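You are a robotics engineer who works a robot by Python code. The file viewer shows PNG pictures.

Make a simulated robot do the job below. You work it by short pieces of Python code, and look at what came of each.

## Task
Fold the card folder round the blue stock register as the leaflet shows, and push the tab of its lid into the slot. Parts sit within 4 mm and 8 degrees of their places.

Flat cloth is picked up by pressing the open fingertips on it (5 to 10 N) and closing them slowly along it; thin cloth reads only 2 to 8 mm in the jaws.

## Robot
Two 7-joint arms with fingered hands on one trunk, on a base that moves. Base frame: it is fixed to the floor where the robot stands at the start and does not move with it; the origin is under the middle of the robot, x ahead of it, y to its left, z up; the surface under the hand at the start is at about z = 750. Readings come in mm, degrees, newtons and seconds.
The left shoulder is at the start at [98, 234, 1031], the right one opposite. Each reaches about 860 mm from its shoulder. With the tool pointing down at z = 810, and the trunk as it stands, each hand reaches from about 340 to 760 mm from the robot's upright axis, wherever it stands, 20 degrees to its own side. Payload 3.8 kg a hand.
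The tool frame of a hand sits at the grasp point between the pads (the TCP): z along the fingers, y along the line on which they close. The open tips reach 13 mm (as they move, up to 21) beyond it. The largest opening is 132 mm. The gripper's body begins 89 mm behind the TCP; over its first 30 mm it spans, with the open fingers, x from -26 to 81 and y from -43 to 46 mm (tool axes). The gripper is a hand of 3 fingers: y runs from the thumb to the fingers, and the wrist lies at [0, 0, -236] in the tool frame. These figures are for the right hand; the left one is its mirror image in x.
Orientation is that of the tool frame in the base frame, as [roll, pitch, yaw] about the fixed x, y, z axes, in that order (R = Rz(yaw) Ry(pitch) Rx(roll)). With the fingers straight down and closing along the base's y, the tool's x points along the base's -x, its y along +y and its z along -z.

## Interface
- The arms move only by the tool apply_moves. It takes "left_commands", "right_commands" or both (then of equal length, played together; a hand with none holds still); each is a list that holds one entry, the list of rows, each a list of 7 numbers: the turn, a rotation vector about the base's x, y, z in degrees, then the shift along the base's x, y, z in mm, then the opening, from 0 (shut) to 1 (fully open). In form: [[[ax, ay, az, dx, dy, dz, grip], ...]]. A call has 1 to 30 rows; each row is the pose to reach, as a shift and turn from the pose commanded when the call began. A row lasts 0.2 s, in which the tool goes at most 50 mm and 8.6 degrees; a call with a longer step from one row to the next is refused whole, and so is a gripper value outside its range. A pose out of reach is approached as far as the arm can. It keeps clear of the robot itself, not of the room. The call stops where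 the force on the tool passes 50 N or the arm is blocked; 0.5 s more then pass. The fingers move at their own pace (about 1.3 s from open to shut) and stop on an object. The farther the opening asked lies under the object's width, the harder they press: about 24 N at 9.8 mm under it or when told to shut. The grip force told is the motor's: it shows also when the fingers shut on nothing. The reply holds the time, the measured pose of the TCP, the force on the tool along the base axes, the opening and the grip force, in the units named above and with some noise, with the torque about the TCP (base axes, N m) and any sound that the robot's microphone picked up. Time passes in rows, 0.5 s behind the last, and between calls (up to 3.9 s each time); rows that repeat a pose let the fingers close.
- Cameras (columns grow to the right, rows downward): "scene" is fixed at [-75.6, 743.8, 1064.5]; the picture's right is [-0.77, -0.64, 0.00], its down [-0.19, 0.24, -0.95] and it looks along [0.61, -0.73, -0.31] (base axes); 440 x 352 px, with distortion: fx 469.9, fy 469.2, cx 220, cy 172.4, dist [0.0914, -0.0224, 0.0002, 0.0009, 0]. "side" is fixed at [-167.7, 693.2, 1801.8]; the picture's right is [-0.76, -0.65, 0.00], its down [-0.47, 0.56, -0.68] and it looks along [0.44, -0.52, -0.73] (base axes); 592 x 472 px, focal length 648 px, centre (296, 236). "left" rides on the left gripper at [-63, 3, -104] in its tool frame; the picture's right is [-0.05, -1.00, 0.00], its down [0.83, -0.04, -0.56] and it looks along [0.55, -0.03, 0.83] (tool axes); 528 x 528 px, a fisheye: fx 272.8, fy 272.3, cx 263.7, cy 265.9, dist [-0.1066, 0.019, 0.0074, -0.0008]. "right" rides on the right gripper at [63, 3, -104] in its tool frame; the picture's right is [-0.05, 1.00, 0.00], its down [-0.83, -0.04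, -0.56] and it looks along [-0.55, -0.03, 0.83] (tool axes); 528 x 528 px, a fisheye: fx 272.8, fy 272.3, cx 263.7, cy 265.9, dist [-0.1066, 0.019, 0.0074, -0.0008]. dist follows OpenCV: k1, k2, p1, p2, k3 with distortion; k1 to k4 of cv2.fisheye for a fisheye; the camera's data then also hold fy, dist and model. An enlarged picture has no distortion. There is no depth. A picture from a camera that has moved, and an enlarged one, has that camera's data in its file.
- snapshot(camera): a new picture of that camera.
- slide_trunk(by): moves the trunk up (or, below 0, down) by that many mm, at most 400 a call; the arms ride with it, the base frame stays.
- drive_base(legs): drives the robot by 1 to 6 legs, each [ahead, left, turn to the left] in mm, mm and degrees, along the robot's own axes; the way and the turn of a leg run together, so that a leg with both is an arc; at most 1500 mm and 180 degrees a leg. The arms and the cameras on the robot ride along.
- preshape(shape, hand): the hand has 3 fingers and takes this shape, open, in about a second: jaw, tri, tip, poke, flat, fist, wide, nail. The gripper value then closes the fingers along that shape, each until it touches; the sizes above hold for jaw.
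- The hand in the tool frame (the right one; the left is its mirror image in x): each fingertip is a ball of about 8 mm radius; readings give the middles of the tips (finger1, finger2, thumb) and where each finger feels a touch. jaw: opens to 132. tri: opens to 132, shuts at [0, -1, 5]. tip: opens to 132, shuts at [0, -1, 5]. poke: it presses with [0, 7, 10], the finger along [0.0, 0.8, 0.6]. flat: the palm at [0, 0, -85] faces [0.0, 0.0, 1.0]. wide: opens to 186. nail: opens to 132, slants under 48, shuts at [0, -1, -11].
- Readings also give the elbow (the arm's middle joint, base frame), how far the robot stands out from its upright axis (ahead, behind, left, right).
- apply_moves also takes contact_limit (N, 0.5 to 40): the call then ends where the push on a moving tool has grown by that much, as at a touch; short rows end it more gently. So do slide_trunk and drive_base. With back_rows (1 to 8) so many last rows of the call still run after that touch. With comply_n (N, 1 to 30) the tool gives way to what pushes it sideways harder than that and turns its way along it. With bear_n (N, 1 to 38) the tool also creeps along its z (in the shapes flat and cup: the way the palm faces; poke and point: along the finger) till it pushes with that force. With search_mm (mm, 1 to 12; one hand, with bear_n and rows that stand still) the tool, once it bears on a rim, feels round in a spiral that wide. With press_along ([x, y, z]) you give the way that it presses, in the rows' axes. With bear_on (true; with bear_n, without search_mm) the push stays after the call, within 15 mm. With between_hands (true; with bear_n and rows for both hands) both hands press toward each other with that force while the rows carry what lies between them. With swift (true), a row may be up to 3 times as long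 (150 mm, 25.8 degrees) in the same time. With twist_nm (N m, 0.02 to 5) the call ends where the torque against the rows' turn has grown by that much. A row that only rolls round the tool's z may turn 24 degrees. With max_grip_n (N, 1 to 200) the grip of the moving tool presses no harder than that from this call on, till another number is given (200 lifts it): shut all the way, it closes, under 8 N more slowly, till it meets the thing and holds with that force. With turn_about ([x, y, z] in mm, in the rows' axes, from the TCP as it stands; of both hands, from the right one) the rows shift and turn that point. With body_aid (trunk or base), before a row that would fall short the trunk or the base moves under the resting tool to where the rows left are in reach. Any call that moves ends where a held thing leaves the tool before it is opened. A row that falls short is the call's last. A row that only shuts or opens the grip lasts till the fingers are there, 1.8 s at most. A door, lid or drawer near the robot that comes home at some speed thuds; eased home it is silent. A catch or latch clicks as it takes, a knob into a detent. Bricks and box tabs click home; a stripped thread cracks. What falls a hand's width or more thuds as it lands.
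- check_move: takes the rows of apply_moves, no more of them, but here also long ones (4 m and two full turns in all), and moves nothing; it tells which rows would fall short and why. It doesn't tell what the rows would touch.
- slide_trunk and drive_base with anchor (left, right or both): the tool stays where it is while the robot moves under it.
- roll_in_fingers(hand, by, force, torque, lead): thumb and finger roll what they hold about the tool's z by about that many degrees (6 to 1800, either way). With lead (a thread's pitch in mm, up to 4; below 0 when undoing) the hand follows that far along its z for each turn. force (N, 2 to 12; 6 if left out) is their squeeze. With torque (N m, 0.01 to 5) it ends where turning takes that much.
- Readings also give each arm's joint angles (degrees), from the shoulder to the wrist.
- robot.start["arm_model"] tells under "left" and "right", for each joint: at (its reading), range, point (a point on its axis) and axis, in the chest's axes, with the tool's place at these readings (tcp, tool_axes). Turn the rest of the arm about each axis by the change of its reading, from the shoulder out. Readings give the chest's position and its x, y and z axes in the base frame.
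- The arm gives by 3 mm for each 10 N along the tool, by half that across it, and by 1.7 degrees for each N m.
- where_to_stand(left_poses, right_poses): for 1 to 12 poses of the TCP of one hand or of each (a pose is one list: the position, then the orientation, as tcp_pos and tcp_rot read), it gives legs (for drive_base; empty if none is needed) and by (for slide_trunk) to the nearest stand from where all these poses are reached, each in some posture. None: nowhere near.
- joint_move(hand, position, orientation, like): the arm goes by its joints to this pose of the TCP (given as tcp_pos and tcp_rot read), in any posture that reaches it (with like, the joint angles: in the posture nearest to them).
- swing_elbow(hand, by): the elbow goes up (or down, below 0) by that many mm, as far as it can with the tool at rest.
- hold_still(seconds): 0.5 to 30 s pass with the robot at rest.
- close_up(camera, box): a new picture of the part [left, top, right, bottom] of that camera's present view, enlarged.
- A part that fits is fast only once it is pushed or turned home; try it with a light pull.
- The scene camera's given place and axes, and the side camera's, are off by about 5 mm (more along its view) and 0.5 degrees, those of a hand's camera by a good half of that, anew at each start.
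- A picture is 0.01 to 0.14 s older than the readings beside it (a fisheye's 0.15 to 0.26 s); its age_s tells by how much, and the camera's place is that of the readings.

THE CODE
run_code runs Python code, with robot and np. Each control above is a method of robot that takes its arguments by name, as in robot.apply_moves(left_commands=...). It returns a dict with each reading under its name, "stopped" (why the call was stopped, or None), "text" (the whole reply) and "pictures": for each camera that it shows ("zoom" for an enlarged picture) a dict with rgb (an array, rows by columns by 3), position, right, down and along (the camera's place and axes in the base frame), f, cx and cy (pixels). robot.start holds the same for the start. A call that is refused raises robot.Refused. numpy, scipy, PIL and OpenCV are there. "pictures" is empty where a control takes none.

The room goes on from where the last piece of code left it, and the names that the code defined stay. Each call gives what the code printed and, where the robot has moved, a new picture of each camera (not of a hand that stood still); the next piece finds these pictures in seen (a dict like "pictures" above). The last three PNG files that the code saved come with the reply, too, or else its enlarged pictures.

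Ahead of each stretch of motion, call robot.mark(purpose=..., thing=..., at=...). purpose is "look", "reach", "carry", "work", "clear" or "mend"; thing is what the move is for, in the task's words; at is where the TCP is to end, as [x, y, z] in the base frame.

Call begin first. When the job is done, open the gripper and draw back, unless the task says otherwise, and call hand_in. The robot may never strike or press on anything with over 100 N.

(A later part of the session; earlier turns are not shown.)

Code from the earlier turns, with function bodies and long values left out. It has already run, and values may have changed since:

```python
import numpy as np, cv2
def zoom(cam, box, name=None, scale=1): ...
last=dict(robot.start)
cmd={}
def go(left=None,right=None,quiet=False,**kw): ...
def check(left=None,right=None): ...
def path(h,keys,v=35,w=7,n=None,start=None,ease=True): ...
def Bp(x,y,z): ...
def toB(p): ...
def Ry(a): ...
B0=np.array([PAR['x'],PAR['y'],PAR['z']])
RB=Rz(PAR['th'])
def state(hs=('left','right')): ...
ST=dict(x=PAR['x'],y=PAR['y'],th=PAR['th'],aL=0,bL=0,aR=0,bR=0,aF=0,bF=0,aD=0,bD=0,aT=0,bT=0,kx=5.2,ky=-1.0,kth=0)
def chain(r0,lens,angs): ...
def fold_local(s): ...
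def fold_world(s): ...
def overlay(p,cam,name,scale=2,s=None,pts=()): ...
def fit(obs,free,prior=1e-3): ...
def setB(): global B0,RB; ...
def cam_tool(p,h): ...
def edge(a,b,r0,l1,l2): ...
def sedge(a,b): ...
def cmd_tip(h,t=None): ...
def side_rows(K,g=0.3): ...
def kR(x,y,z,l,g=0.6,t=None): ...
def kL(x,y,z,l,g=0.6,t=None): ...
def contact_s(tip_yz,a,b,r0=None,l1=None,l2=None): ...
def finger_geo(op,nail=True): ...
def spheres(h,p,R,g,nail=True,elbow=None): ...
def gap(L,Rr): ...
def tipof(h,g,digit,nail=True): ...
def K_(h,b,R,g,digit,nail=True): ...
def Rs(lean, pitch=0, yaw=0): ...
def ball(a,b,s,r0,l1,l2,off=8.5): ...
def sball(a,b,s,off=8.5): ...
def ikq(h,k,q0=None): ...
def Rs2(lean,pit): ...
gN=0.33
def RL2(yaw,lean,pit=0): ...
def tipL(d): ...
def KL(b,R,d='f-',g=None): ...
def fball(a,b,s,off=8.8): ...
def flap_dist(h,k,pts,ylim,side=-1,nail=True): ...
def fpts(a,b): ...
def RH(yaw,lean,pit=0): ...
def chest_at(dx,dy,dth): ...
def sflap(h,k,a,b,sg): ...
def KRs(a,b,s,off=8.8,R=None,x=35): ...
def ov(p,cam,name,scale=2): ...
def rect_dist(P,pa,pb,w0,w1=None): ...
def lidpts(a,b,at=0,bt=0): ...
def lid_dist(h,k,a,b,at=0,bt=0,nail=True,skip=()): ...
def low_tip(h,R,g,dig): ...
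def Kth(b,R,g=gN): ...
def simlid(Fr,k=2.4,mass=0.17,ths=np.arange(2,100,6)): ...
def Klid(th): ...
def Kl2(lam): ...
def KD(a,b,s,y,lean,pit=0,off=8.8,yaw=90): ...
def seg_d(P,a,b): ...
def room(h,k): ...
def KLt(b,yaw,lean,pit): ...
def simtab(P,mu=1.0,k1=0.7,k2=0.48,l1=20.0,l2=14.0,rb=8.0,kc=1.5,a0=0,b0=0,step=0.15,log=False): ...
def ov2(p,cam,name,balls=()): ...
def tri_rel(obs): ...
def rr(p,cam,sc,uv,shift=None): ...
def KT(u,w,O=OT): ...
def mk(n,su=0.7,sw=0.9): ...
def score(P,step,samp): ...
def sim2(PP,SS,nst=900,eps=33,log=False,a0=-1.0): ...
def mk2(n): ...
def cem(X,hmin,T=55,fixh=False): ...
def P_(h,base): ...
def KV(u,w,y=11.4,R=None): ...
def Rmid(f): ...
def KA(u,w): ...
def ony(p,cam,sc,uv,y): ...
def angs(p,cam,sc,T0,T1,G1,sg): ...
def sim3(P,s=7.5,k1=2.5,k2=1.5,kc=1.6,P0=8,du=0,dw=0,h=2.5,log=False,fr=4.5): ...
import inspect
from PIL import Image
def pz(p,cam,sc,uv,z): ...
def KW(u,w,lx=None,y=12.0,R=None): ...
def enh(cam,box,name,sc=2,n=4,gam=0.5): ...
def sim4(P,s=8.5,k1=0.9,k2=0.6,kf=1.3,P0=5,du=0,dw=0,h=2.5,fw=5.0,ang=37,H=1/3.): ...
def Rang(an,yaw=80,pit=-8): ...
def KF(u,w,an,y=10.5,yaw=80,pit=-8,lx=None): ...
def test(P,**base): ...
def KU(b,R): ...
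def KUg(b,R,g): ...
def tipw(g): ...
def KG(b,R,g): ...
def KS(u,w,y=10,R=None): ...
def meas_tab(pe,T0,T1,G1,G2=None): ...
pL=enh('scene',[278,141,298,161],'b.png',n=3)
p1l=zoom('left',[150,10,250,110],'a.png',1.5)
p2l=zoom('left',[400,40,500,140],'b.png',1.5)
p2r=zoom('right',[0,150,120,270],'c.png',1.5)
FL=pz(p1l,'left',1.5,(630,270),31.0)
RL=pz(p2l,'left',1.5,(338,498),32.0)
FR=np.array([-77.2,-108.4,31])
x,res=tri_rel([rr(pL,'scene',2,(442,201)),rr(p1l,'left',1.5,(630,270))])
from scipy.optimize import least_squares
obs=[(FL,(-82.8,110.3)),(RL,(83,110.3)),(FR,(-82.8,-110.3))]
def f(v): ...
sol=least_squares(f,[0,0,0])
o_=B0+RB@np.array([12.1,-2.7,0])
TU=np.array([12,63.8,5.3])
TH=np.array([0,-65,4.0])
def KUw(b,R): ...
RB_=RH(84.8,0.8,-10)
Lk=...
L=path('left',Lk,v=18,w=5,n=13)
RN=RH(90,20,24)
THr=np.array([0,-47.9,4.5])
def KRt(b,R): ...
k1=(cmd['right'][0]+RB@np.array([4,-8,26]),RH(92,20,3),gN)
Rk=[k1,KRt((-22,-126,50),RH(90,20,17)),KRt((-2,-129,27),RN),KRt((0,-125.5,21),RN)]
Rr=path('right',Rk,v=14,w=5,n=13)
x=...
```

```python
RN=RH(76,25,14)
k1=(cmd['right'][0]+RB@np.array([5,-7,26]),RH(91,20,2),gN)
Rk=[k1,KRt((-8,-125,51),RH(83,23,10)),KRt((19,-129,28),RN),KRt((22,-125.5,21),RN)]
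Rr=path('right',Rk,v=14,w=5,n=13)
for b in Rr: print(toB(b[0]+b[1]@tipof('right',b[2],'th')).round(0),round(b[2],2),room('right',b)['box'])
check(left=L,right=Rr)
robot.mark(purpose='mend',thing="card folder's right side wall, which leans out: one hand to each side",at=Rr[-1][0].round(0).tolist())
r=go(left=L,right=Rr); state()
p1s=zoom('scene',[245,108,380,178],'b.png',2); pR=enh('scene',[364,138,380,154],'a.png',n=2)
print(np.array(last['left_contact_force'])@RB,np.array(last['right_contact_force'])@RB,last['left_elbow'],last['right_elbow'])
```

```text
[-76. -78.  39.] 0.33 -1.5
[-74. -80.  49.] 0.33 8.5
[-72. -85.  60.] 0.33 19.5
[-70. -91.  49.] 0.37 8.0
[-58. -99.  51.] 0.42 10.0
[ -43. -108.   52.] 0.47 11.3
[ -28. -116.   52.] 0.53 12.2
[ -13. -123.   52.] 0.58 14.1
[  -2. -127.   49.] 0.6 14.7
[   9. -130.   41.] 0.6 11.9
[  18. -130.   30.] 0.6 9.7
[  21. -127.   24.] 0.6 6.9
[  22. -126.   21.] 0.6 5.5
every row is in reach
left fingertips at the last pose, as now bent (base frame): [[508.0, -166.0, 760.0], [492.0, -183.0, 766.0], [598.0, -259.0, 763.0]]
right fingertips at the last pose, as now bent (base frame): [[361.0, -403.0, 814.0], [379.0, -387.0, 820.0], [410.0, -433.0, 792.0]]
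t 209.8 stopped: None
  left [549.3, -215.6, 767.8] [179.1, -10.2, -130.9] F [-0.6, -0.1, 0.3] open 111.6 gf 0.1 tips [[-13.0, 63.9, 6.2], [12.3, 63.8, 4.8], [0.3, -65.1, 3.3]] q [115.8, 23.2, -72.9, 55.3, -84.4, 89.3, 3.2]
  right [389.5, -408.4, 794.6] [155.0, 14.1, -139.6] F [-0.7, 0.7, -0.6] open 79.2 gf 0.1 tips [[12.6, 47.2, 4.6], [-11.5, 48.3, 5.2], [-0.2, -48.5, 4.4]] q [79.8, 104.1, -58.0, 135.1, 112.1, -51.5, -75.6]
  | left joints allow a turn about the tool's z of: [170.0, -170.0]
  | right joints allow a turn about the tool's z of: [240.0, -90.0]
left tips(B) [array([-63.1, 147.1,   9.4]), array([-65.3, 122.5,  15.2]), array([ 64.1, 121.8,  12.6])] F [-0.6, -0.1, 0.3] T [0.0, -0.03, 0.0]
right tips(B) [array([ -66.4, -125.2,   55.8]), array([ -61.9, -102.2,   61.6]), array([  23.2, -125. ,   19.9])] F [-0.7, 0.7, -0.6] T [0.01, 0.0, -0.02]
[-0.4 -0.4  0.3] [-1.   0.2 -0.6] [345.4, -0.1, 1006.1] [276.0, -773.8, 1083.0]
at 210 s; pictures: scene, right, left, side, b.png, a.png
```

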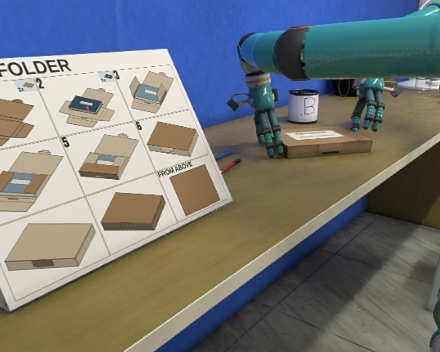

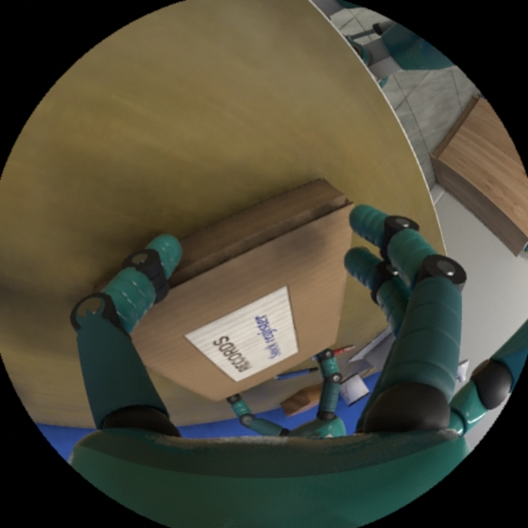

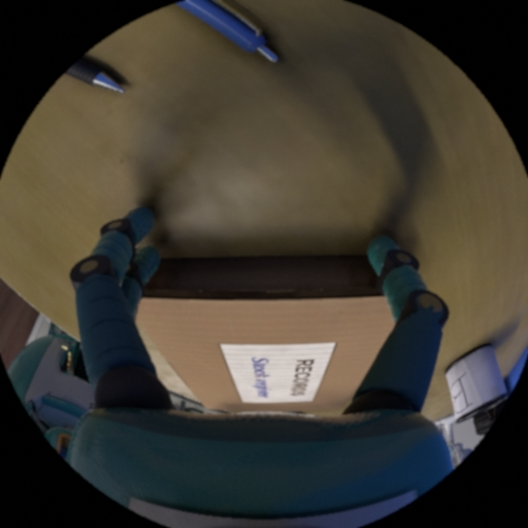

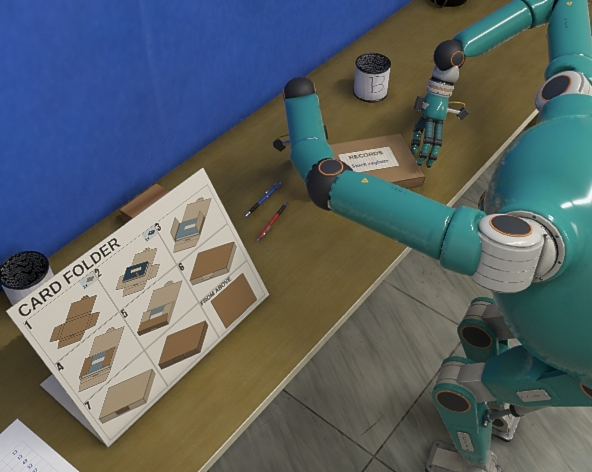

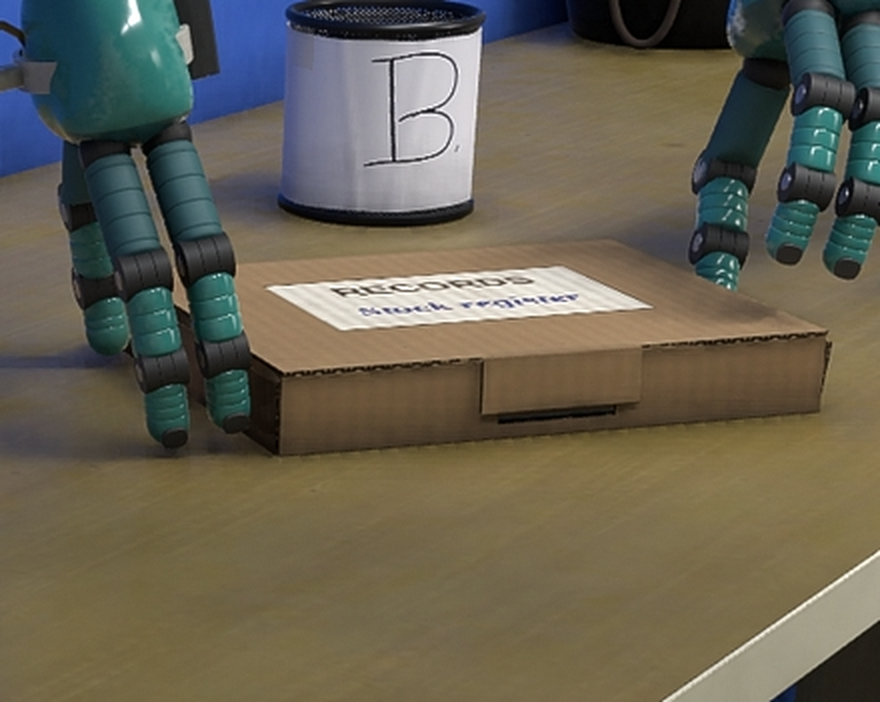

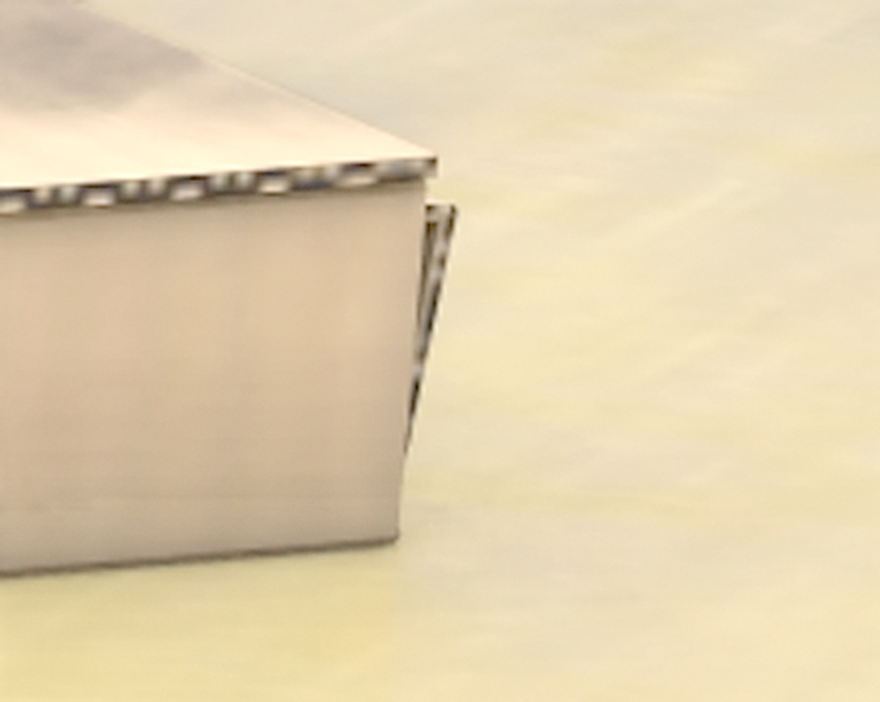

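```python
L=path('left',[KUw((-64,118.3,14),RB_)],n=3)
Rr=path('right',[KRt((22,-115,21.5),RN)],n=8)
robot.mark(purpose='mend',thing="card folder's right side wall: press it upright",at=Rr[-1][0].round(0).tolist())
r=go(left=L,right=Rr); state()
pR=enh('scene',[364,138,380,154],'a.png',n=2); pC=enh('right',[300,165,370,235],'c.png',sc=1.5,n=2,gam=0.8); pL=enh('scene',[278,141,298,161],'b.png',n=2)
print(np.array(last['left_contact_force'])@RB,np.array(last['right_contact_force'])@RB)
```

```text
t 211.5 stopped: None
  left [548.5, -216.9, 767.7] [179.1, -10.2, -130.5] F [1.1, 2.3, -0.3] open 111.6 gf 0.1 tips [[-13.0, 63.9, 6.2], [12.3, 63.8, 4.8], [0.3, -65.1, 3.3]] q [115.8, 23.1, -72.9, 55.5, -84.5, 89.2, 3.7]
  right [393.5, -400.2, 795.6] [155.1, 13.7, -139.8] F [-1.7, -4.0, -0.5] open 79.8 gf 0.1 tips [[12.6, 47.2, 4.6], [-11.5, 48.3, 5.2], [-0.2, -48.5, 4.4]] q [80.6, 101.9, -57.5, 134.0, 111.0, -52.9, -73.5]
  | left_touch: [-, -, [8.3, -64.8, 5.0]]
  | right_touch: [-, -, [-6.0, -47.5, 6.0]]
  | left joints allow a turn about the tool's z of: [170.0, -170.0]
  | right joints allow a turn about the tool's z of: [240.0, -100.0]
left tips(B) [array([-63.1, 145.1,   9.3]), array([-65.2, 120.5,  15.1]), array([ 64.3, 120.7,  12.5])] F [1.1, 2.3, -0.3] T [0.0, -0.03, 0.11]
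right tips(B) [array([ -67.9, -116. ,   56.9]), array([-63.3, -92.9,  62.5]), array([  21.7, -116.3,   20.9])] F [-1.7, -4.0, -0.5] T [-0.09, 0.07, -0.17]
[-0.4  2.5 -0.3] [ 0.9 -4.2 -0.5]
at 212 s; pictures: scene, right, side, a.png, c.png, b.png
```

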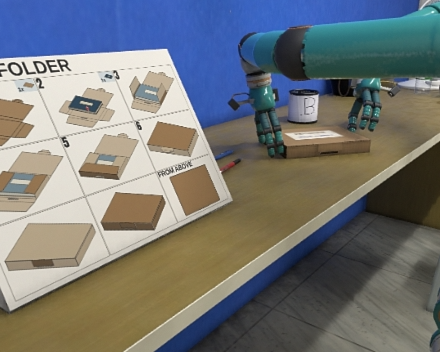

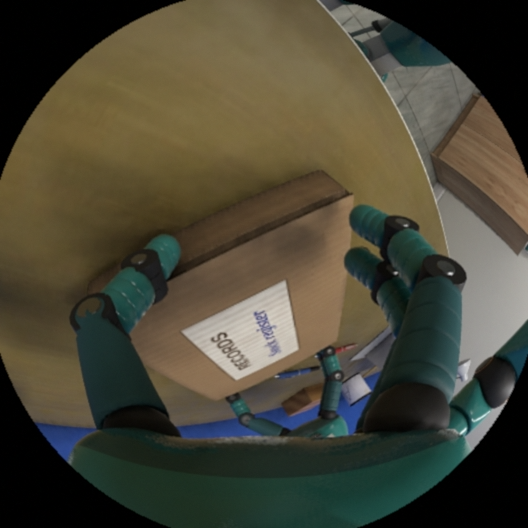

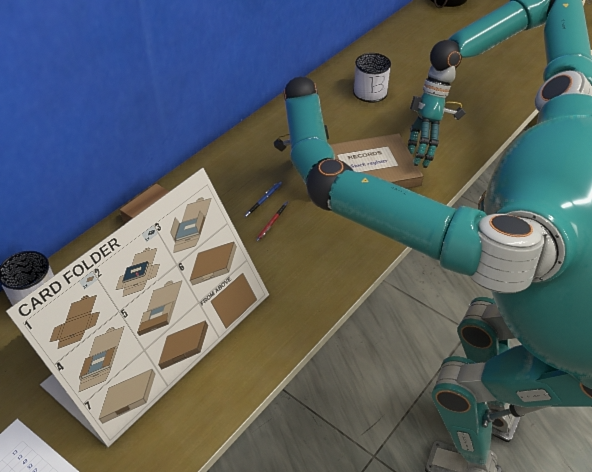

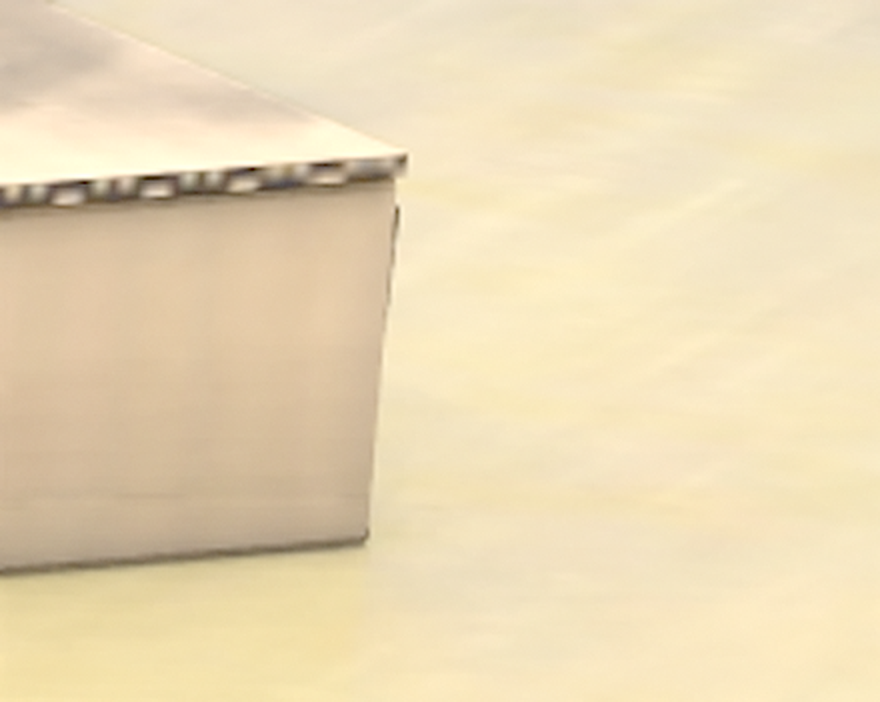

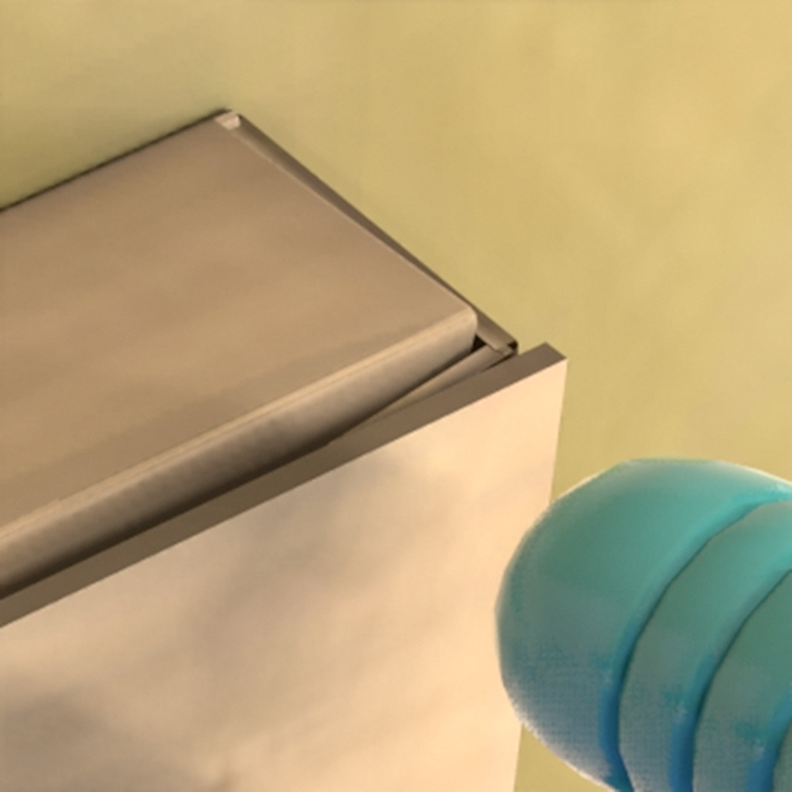

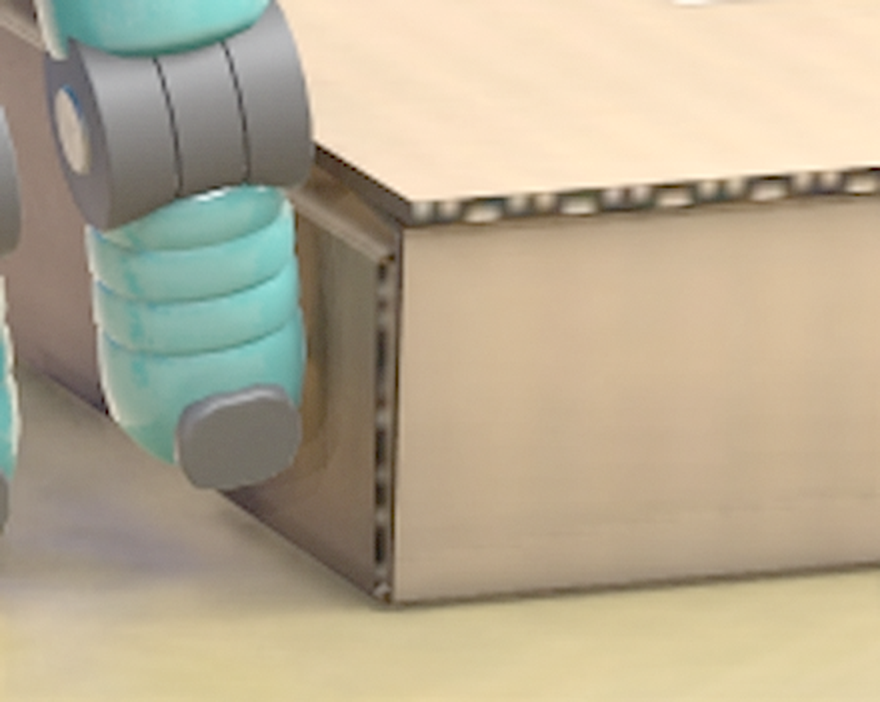

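```python
Rr=path('right',[KRt((22,-110.8,21.5),RN)],n=4)
r=go(right=Rr); state()
pR=enh('scene',[364,138,380,154],'a.png',n=2); pC=enh('right',[300,160,370,230],'c.png',sc=1.5,n=2,gam=0.8); pL=enh('scene',[278,141,298,161],'b.png',n=2)
print(np.array(last['left_contact_force'])@RB,np.array(last['right_contact_force'])@RB)
```

```text
t 212.8 stopped: None
  right [396.4, -398.5, 795.1] [155.2, 13.6, -139.9] F [-3.9, -5.1, 0.4] open 79.9 gf 0.1 tips [[12.6, 47.2, 4.6], [-11.5, 48.3, 5.2], [-0.2, -48.5, 4.4]] q [81.0, 101.1, -57.4, 133.7, 110.6, -53.6, -72.5]
  | left_touch: [-, [18.5, 63.0, 6.0], [6.6, -65.7, 5.1]]
  | right_touch: [-, -, [-5.9, -50.5, 10.7]]
  | right joints allow a turn about the tool's z of: [240.0, -100.0]
left tips(B) [array([-62.9, 146.8,  10. ]), array([-64.9, 122.2,  15.8]), array([ 64.5, 122.9,  13. ])] F [2.1, 3.7, -0.5] T [0.07, 0.01, 0.16]
right tips(B) [array([ -66.6, -112.8,   56.3]), array([-61.9, -89.7,  61.9]), array([  23.1, -113.4,   20.5])] F [-3.9, -5.1, 0.4] T [-0.15, 0.1, -0.28]
[-0.4  4.2 -0.5] [-0.2 -6.4  0.4]
at 213 s; pictures: scene, side, a.png, c.png, b.png
```

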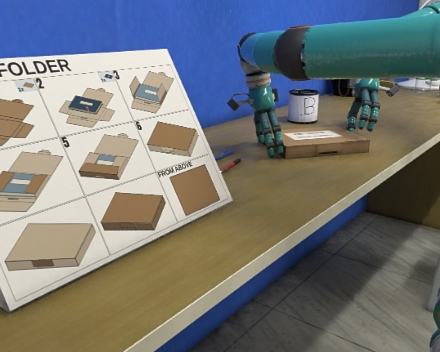

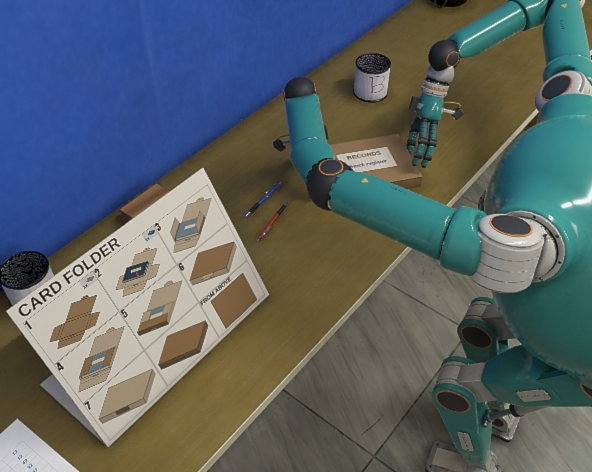

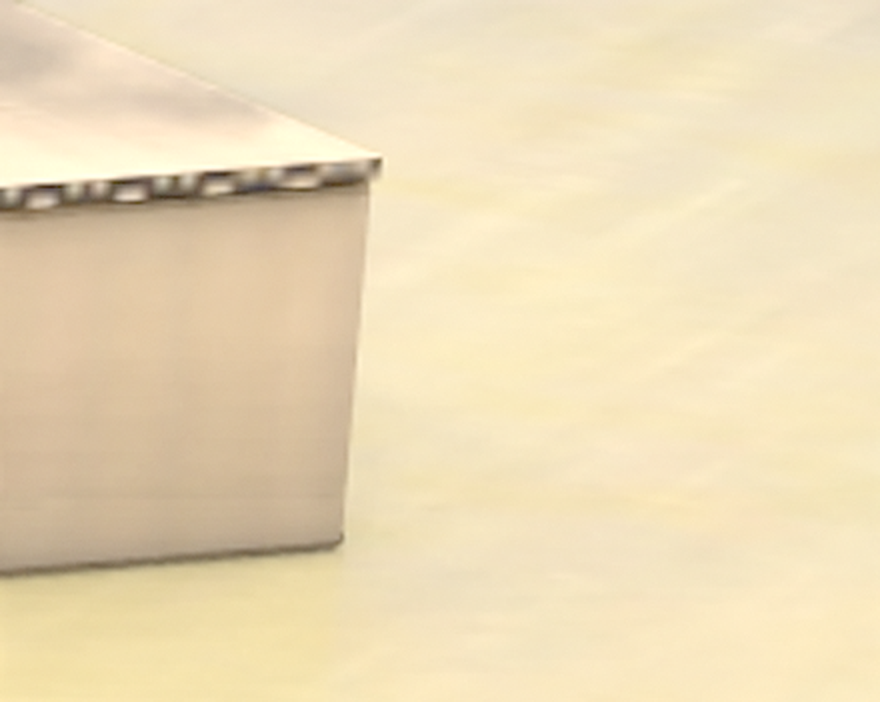

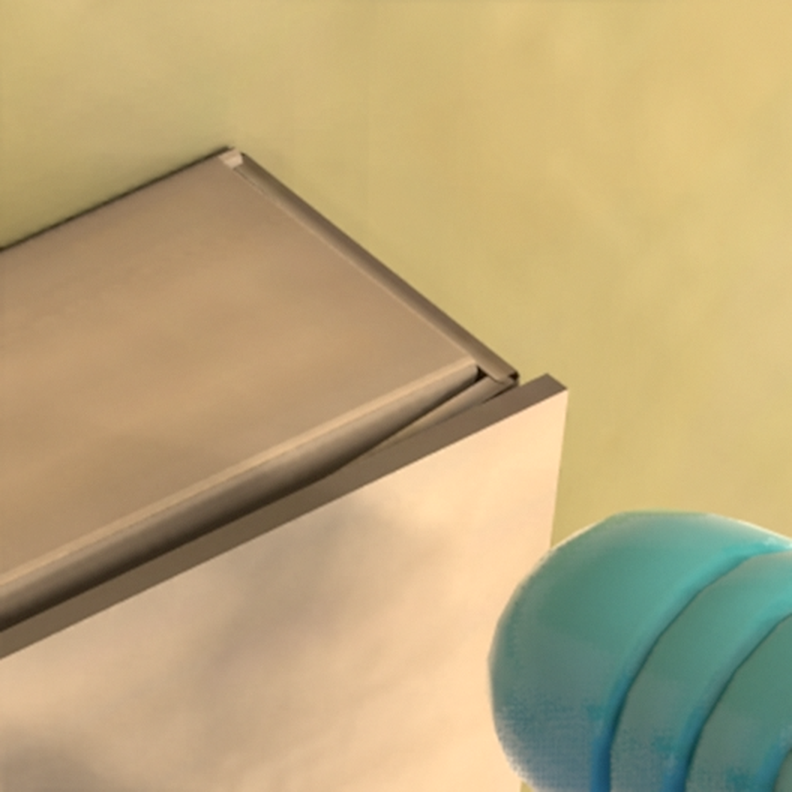

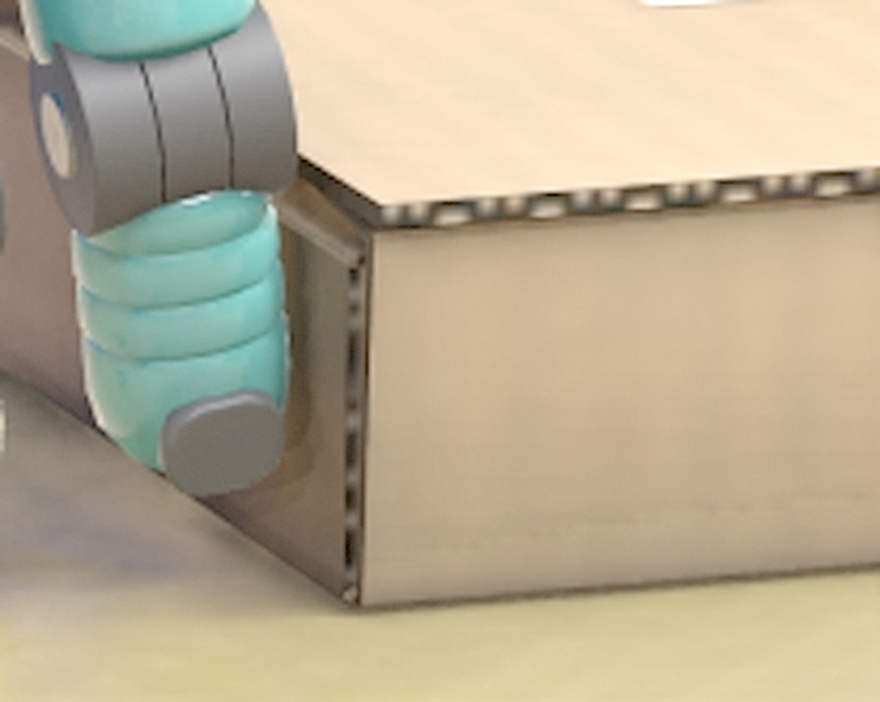

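```python
Rr=path('right',[KRt((22,-106.5,22),RN)],n=5)
L=path('left',[KUw((-64,115.8,14),RB_)],n=5)
r=go(left=L,right=Rr); state()
_=zoom('right',[300,160,370,230]); pC=enh('right',[300,160,370,230],'c.png',sc=1.5,n=2,gam=0.8); pL=enh('scene',[278,141,298,161],'b.png',n=2)
print(np.array(last['left_contact_force'])@RB,np.array(last['right_contact_force'])@RB)
```

```text
t 214.3 stopped: None
  left [550.2, -215.6, 768.3] [179.0, -9.8, -129.9] F [4.9, 7.2, 1.4] open 112.8 gf 0.1 tips [[-13.0, 63.9, 6.2], [12.3, 63.8, 4.8], [0.3, -65.1, 3.3]] q [115.8, 23.2, -73.0, 55.5, -84.7, 89.2, 4.3]
  right [399.3, -396.7, 795.9] [155.2, 13.0, -140.5] F [-6.9, -9.3, 1.2] open 79.8 gf 0.0 tips [[12.6, 47.2, 4.6], [-11.5, 48.3, 5.2], [-0.2, -48.5, 4.4]] q [81.4, 100.0, -57.3, 133.2, 110.1, -54.6, -71.0]
  | left_touch: [-, [18.4, 63.9, 6.3], [6.0, -67.9, 9.3]]
  | right_touch: [-, -, [-5.2, -53.5, 11.9]]
  | left joints allow a turn about the tool's z of: [170.0, -170.0]
  | right joints allow a turn about the tool's z of: [240.0, -100.0]
left tips(B) [array([-62.7, 146.6,  10.1]), array([-64.5, 121.9,  15.8]), array([ 64.9, 123.5,  13. ])] F [4.9, 7.2, 1.4] T [0.05, -0.04, 0.28]
right tips(B) [array([ -65.2, -109. ,   57.3]), array([-60.3, -86. ,  62.6]), array([  24.3, -110.9,   21.2])] F [-6.9, -9.3, 1.2] T [-0.3, 0.18, -0.49]
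[-0.2  8.7  1.4] [ -0.2 -11.6   1.2]
at 214 s; pictures: scene, side, c.png, b.png
```

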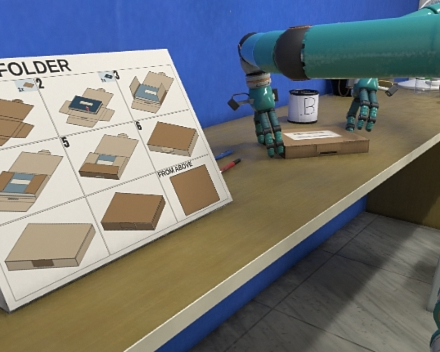

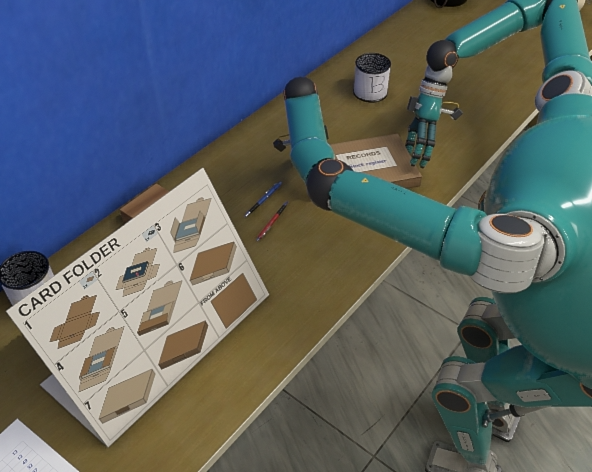

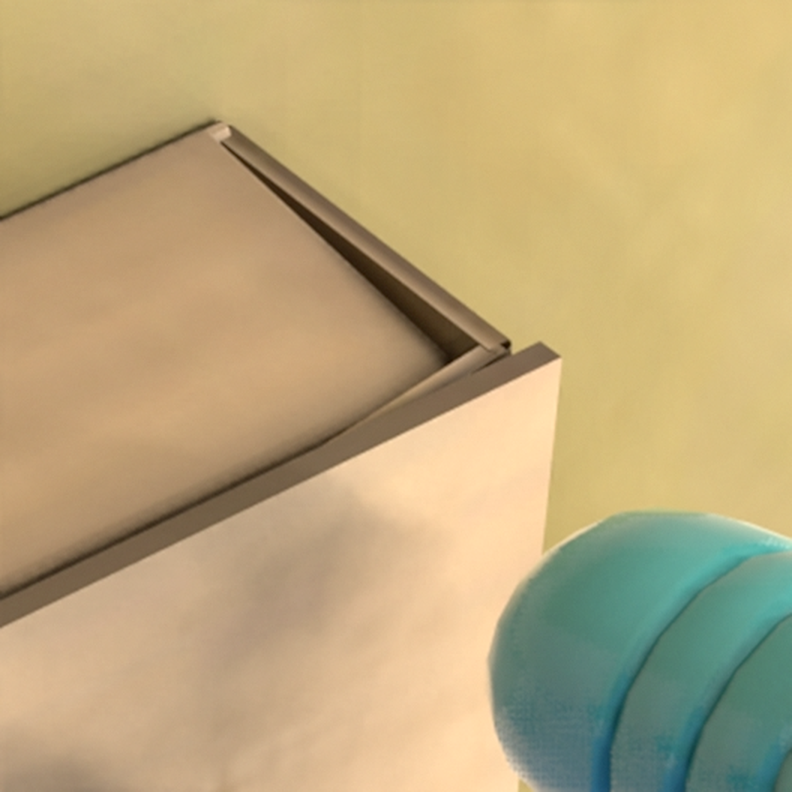

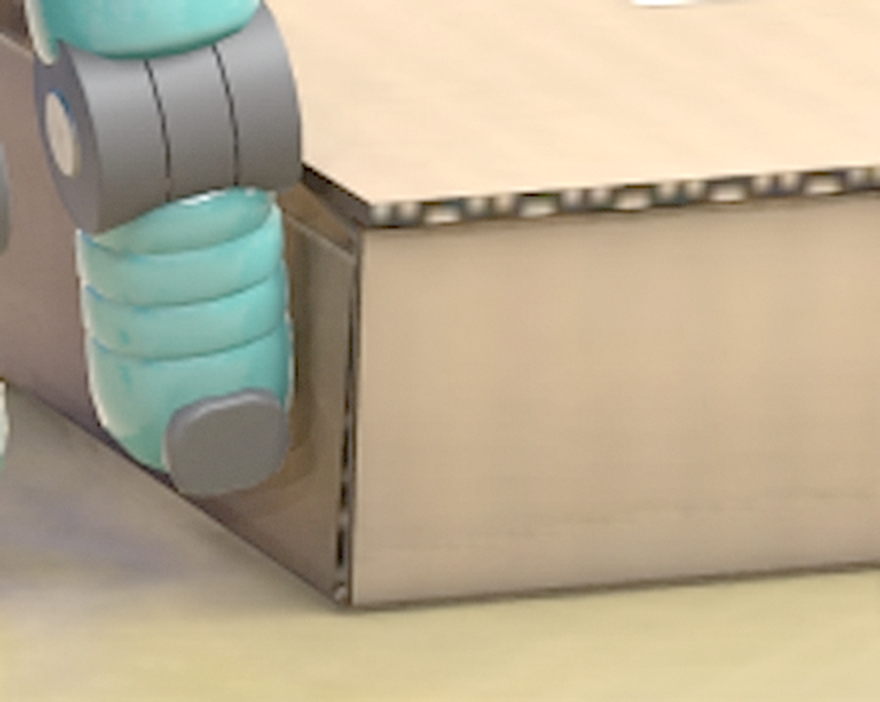

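```python
Rr=path('right',[KRt((22,-122,22),RN),KRt((20,-136,27),RN)],n=7)
L=path('left',[KUw((-64,124,14),RB_),KUw((-64,134,22),RB_)],n=7)
robot.mark(purpose='clear',thing="card folder",at=Rr[-1][0].round(0).tolist())
r=go(left=L,right=Rr); state()
_=zoom('right',[300,160,370,230]); pR=enh('scene',[362,138,378,154],'a.png',n=2); pC=enh('right',[295,170,365,240],'c.png',sc=1.5,n=2,gam=0.8); pL=enh('scene',[278,141,298,161],'b.png',n=2)
```

```text
t 216.0 stopped: None
  left [557.1, -203.9, 776.8] [179.1, -10.2, -130.8] F [-0.5, 0.2, 0.1] open 112.5 gf 0.1 tips [[-13.0, 63.9, 6.2], [12.3, 63.8, 4.8], [0.3, -65.1, 3.3]] q [116.5, 23.5, -72.6, 52.9, -84.0, 90.3, 0.9]
  right [381.9, -416.2, 800.8] [155.0, 14.1, -139.6] F [-0.5, -0.1, -1.2] open 79.5 gf 0.1 tips [[12.6, 47.2, 4.6], [-11.5, 48.3, 5.2], [0.0, -48.3, 4.8]] q [78.8, 107.0, -57.1, 136.6, 114.2, -50.9, -77.4]
  | left joints allow a turn about the tool's z of: [170.0, -170.0]
  | right joints allow a turn about the tool's z of: [250.0, -90.0]
left tips(B) [array([-63.5, 161. ,  18.4]), array([-65.7, 136.4,  24.2]), array([ 63.7, 136. ,  21.6])] F [-0.5, 0.2, 0.1] T [-0.01, 0.02, 0.02]
right tips(B) [array([ -68.1, -136. ,   62. ]), array([ -63.6, -113. ,   67.8]), array([  21.2, -135.8,   25.8])] F [-0.5, -0.1, -1.2] T [-0.03, -0.03, -0.03]
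at 216 s; pictures: scene, right, left, side, a.png, c.png, b.png
```

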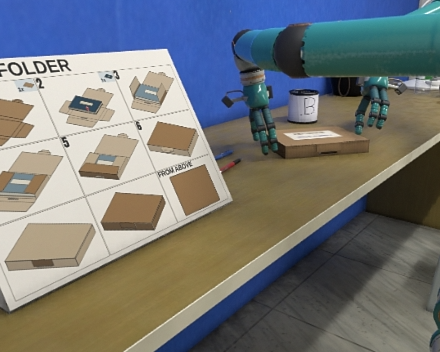

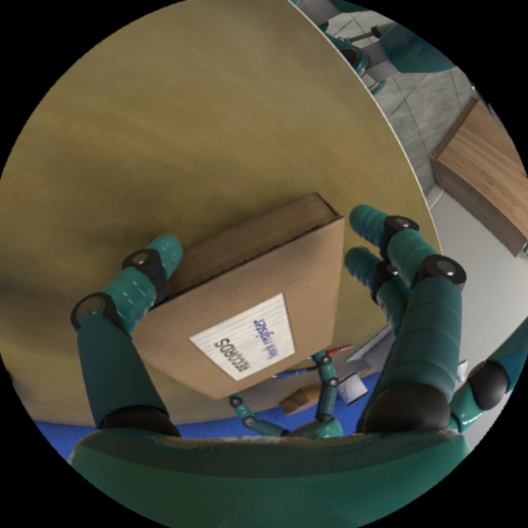

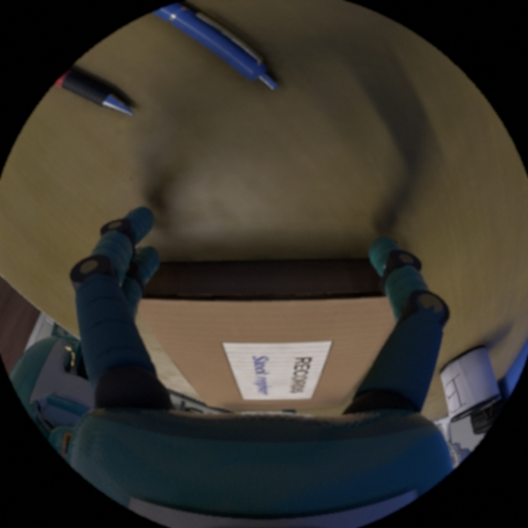

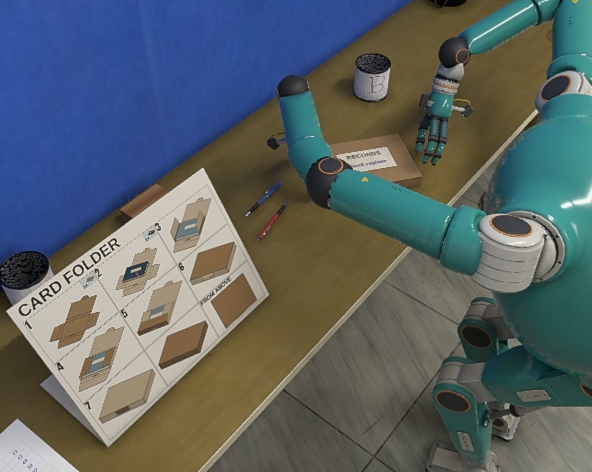

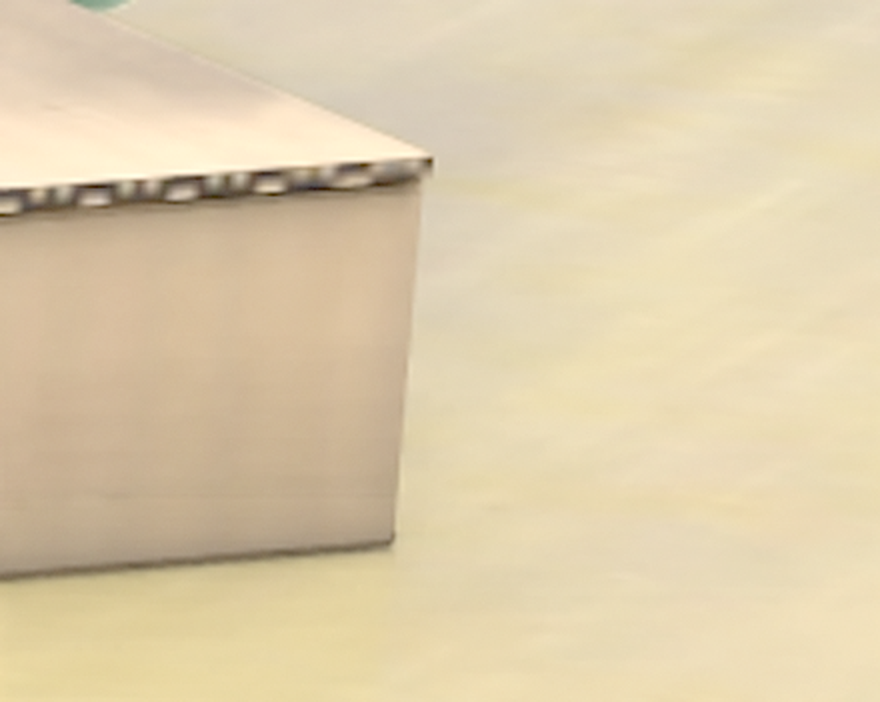

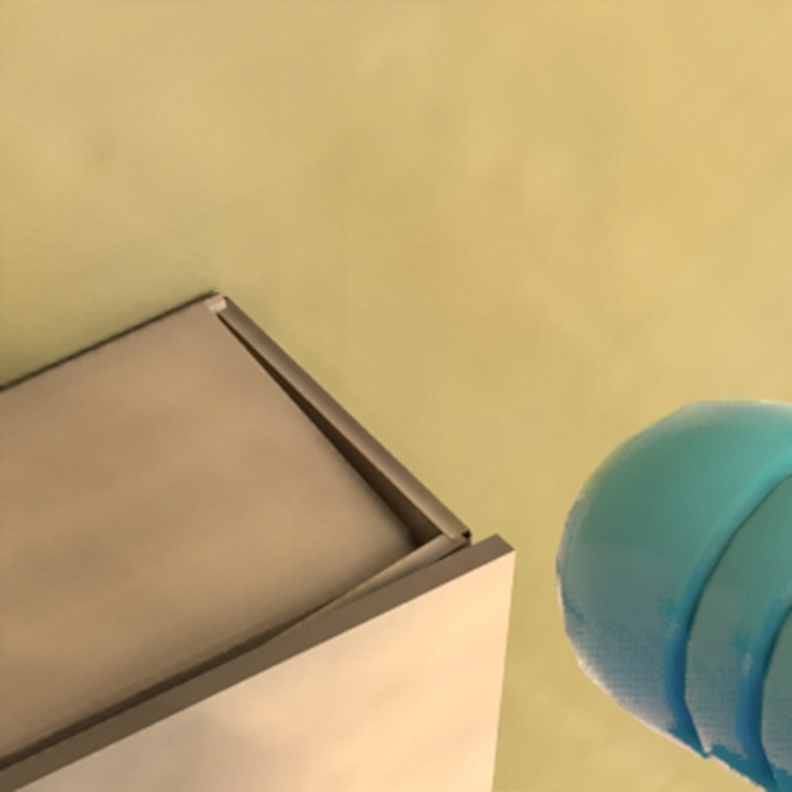

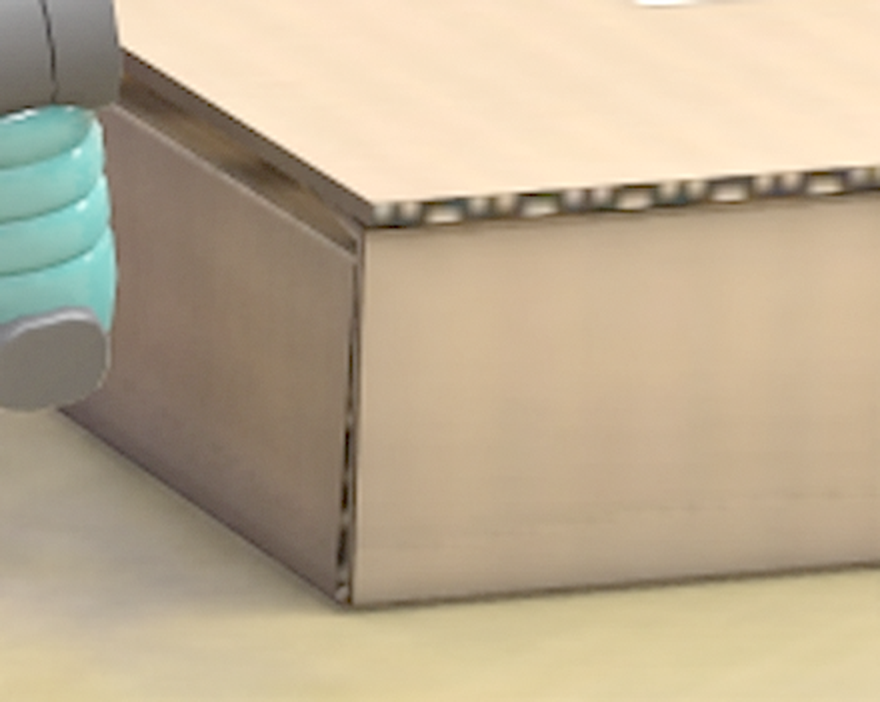

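```python
def onx(p,cam,sc,uv,x):
    o,d,_=rr(p,cam,sc,uv); ob=toB(o); db=d@RB; return ob+db*(x-ob[0])/db[0]
fb=pz(pC,'right',1.5,(227,298),0.0); ft=pz(pC,'right',1.5,(470,534),28.6); lc=pz(pC,'right',1.5,(515,550),31); sb=pz(pC,'right',1.5,(205,303),0.0)
print('front wall edge bottom/top',fb,ft,'lid corner',lc,'side bottom',sb)
# plane of the side wall's front edge: x = const
pts=[onx(pC,'right',1.5,uv,sb[0]) for uv in ((205,303),(217,317),(300,413),(414,541))]
for q in pts: print(q.round(1))
print('lean in (deg)',np.degrees(np.arctan2(pts[3][1]-pts[1][1],pts[3][2]-pts[1][2])).round(1),'front wall edge dy',np.degrees(np.arctan2(ft[1]-fb[1],28.6)).round(1))
# same method on the earlier picture state is not available; also check with the scene camera on the left
a=onx(pL,'scene',2,(335,598),-80); b=onx(pL,'scene',2,(354,262),-80); c=onx(pL,'scene',2,(354,604),-82); d=onx(pL,'scene',2,(366,230),-82)
print(a.round(1),b.round(1),c.round(1),d.round(1),'left lean in',np.degrees(np.arctan2(a[1]-b[1],b[2]-a[2])).round(1),'ref',np.degrees(np.arctan2(c[1]-d[1],d[2]-c[2])).round(1))
pe=enh('scene',[314,140,344,164],'c.png',n=2); pRr=enh('right',[120,270,180,330],'a.png',sc=1.5,n=2,gam=0.7)
```

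```text
front wall edge bottom/top [ -81.7 -106.2    0. ] [ -81.4 -105.6   28.6] lid corner [ -83.  -105.2   31. ] side bottom [ -79.9 -106.6    0. ]
[ -79.9 -106.6    0. ]
[ -79.9 -106.4    1.6]
[ -79.9 -104.8   11.8]
[ -79.9 -103.1   24.9]
lean in (deg) 8.0 front wall edge dy 1.2
[-80.  115.7   0.7] [-80.  115.3  27.1] [-82.  115.    0.8] [-82.  115.3  30.1] left lean in 1.0 ref -0.5
at 216 s; pictures: c.png, a.png
```

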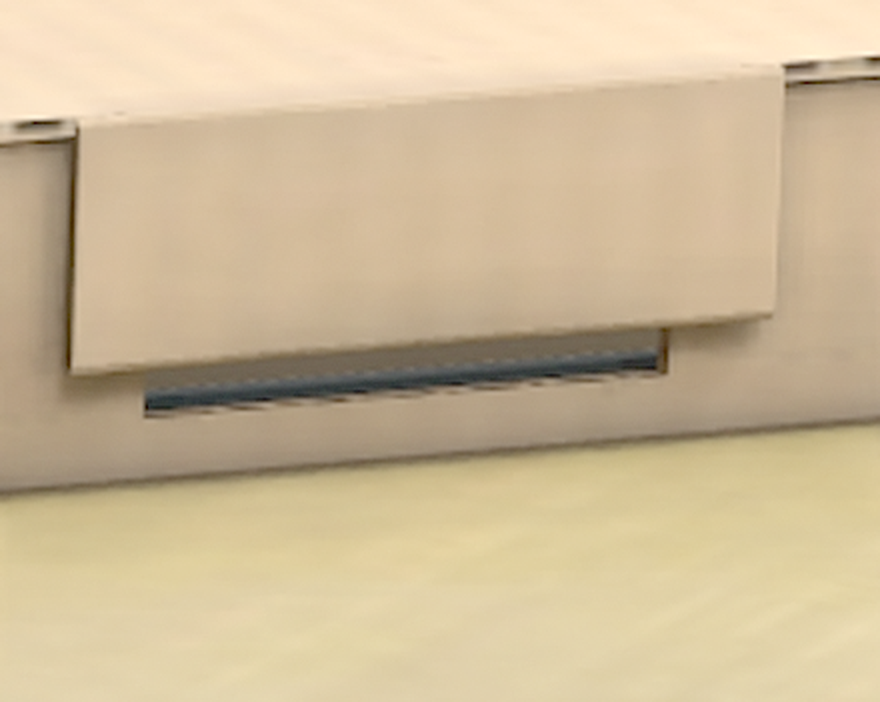

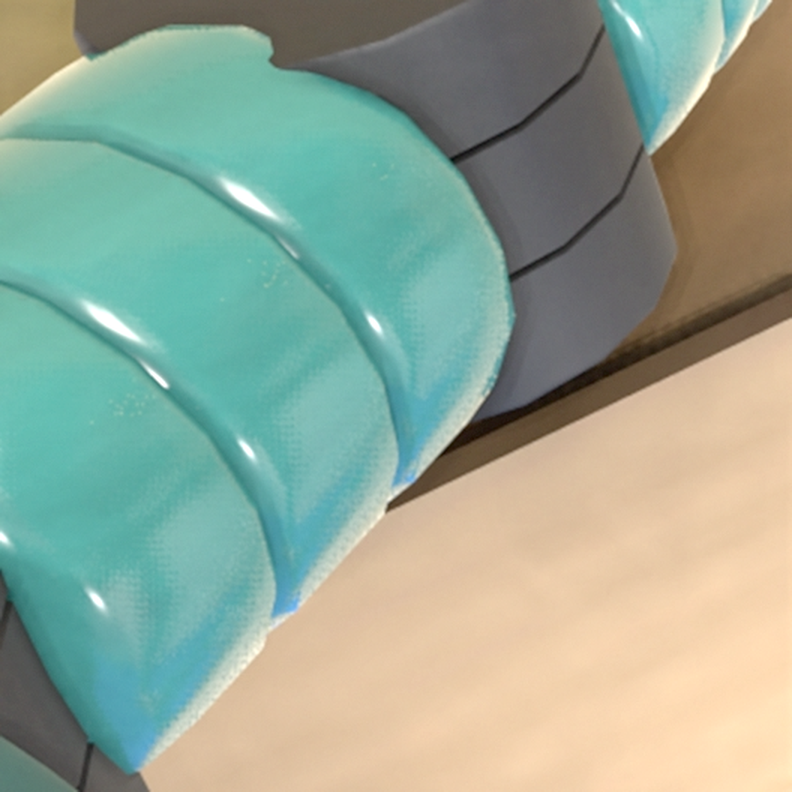

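```python
from scipy.ndimage import map_coordinates, gaussian_filter
def avgz(cam,box,n=6):
    acc=0; P=[]
    for i in range(n):
        p=zoom(cam,box); acc=acc+p['rgb'].astype(float); P.append(p)
    q=dict(p); q['rgb']=acc/n
    for k in ('position','right','down','along'): q[k]=np.mean([np.array(x[k],float) for x in P],axis=0)
    return q
def edge(p,a,b,sign,half=5,n=30,ch=None):
    g=p['rgb'].mean(2) if ch is None else p['rgb']@np.array(ch,float); g=gaussian_filter(g,0.8)
    a=np.array(a,float); b=np.array(b,float); t=(b-a)/np.linalg.norm(b-a); nn=np.array([-t[1],t[0]]); Q=[]
    s=np.arange(-half,half+.01,0.1)
    for f_ in np.linspace(0,1,n):
        c=a+(b-a)*f_; v=map_coordinates(g,[c[1]+s*nn[1],c[0]+s*nn[0]],order=3); d=sign*np.gradient(v); Q.append(c+nn*s[d.argmax()])
    Q=np.array(Q); m=Q.mean(0); u=np.linalg.svd(Q-m)[2][0]; res=(Q-m)@[-u[1],u[0]]
    return m+u*((a-m)@u),m+u*((b-m)@u),res.std()
def leanY(p,e0,e1,x=-80):
    A=onx(p,'right',1,e0,x); B=onx(p,'right',1,e1,x); return round(float(np.degrees(np.arctan2(B[1]-A[1],B[2]-A[2]))),2)
def wall_meas():
    q=avgz('right',[295,170,365,240])
    s0,s1,e=edge(q,np.array([262,369])/1.5,np.array([400,526])/1.5,+1,half=6)
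    f0,f1,e2=edge(q,np.array([250,322])/1.5,np.array([450,514])/1.5,-1,half=4)
    print('side edge',leanY(q,s0,s1),round(e,2),'front wall edge',leanY(q,f0,f1,-82),round(e2,2),(s1*1.5).round(1))
    im=np.array(Image.fromarray(q['rgb'].astype('uint8')).resize((1056,1056),Image.LANCZOS))
    for u,v in ((s0,s1),(f0,f1)): cv2.line(im,tuple(((u+.5)*2*8).astype(int)),tuple(((v+.5)*2*8).astype(int)),(255,0,0),1,cv2.LINE_AA,3)
    Image.fromarray(im).save('c.png'); return q
q=wall_meas(); print(toB(q['position']).round(0))
```

```text
side edge 7.85 0.92 front wall edge 1.74 0.05 [402.  524.2]
[  -3. -223.  127.]
at 216 s; pictures: c.png
```

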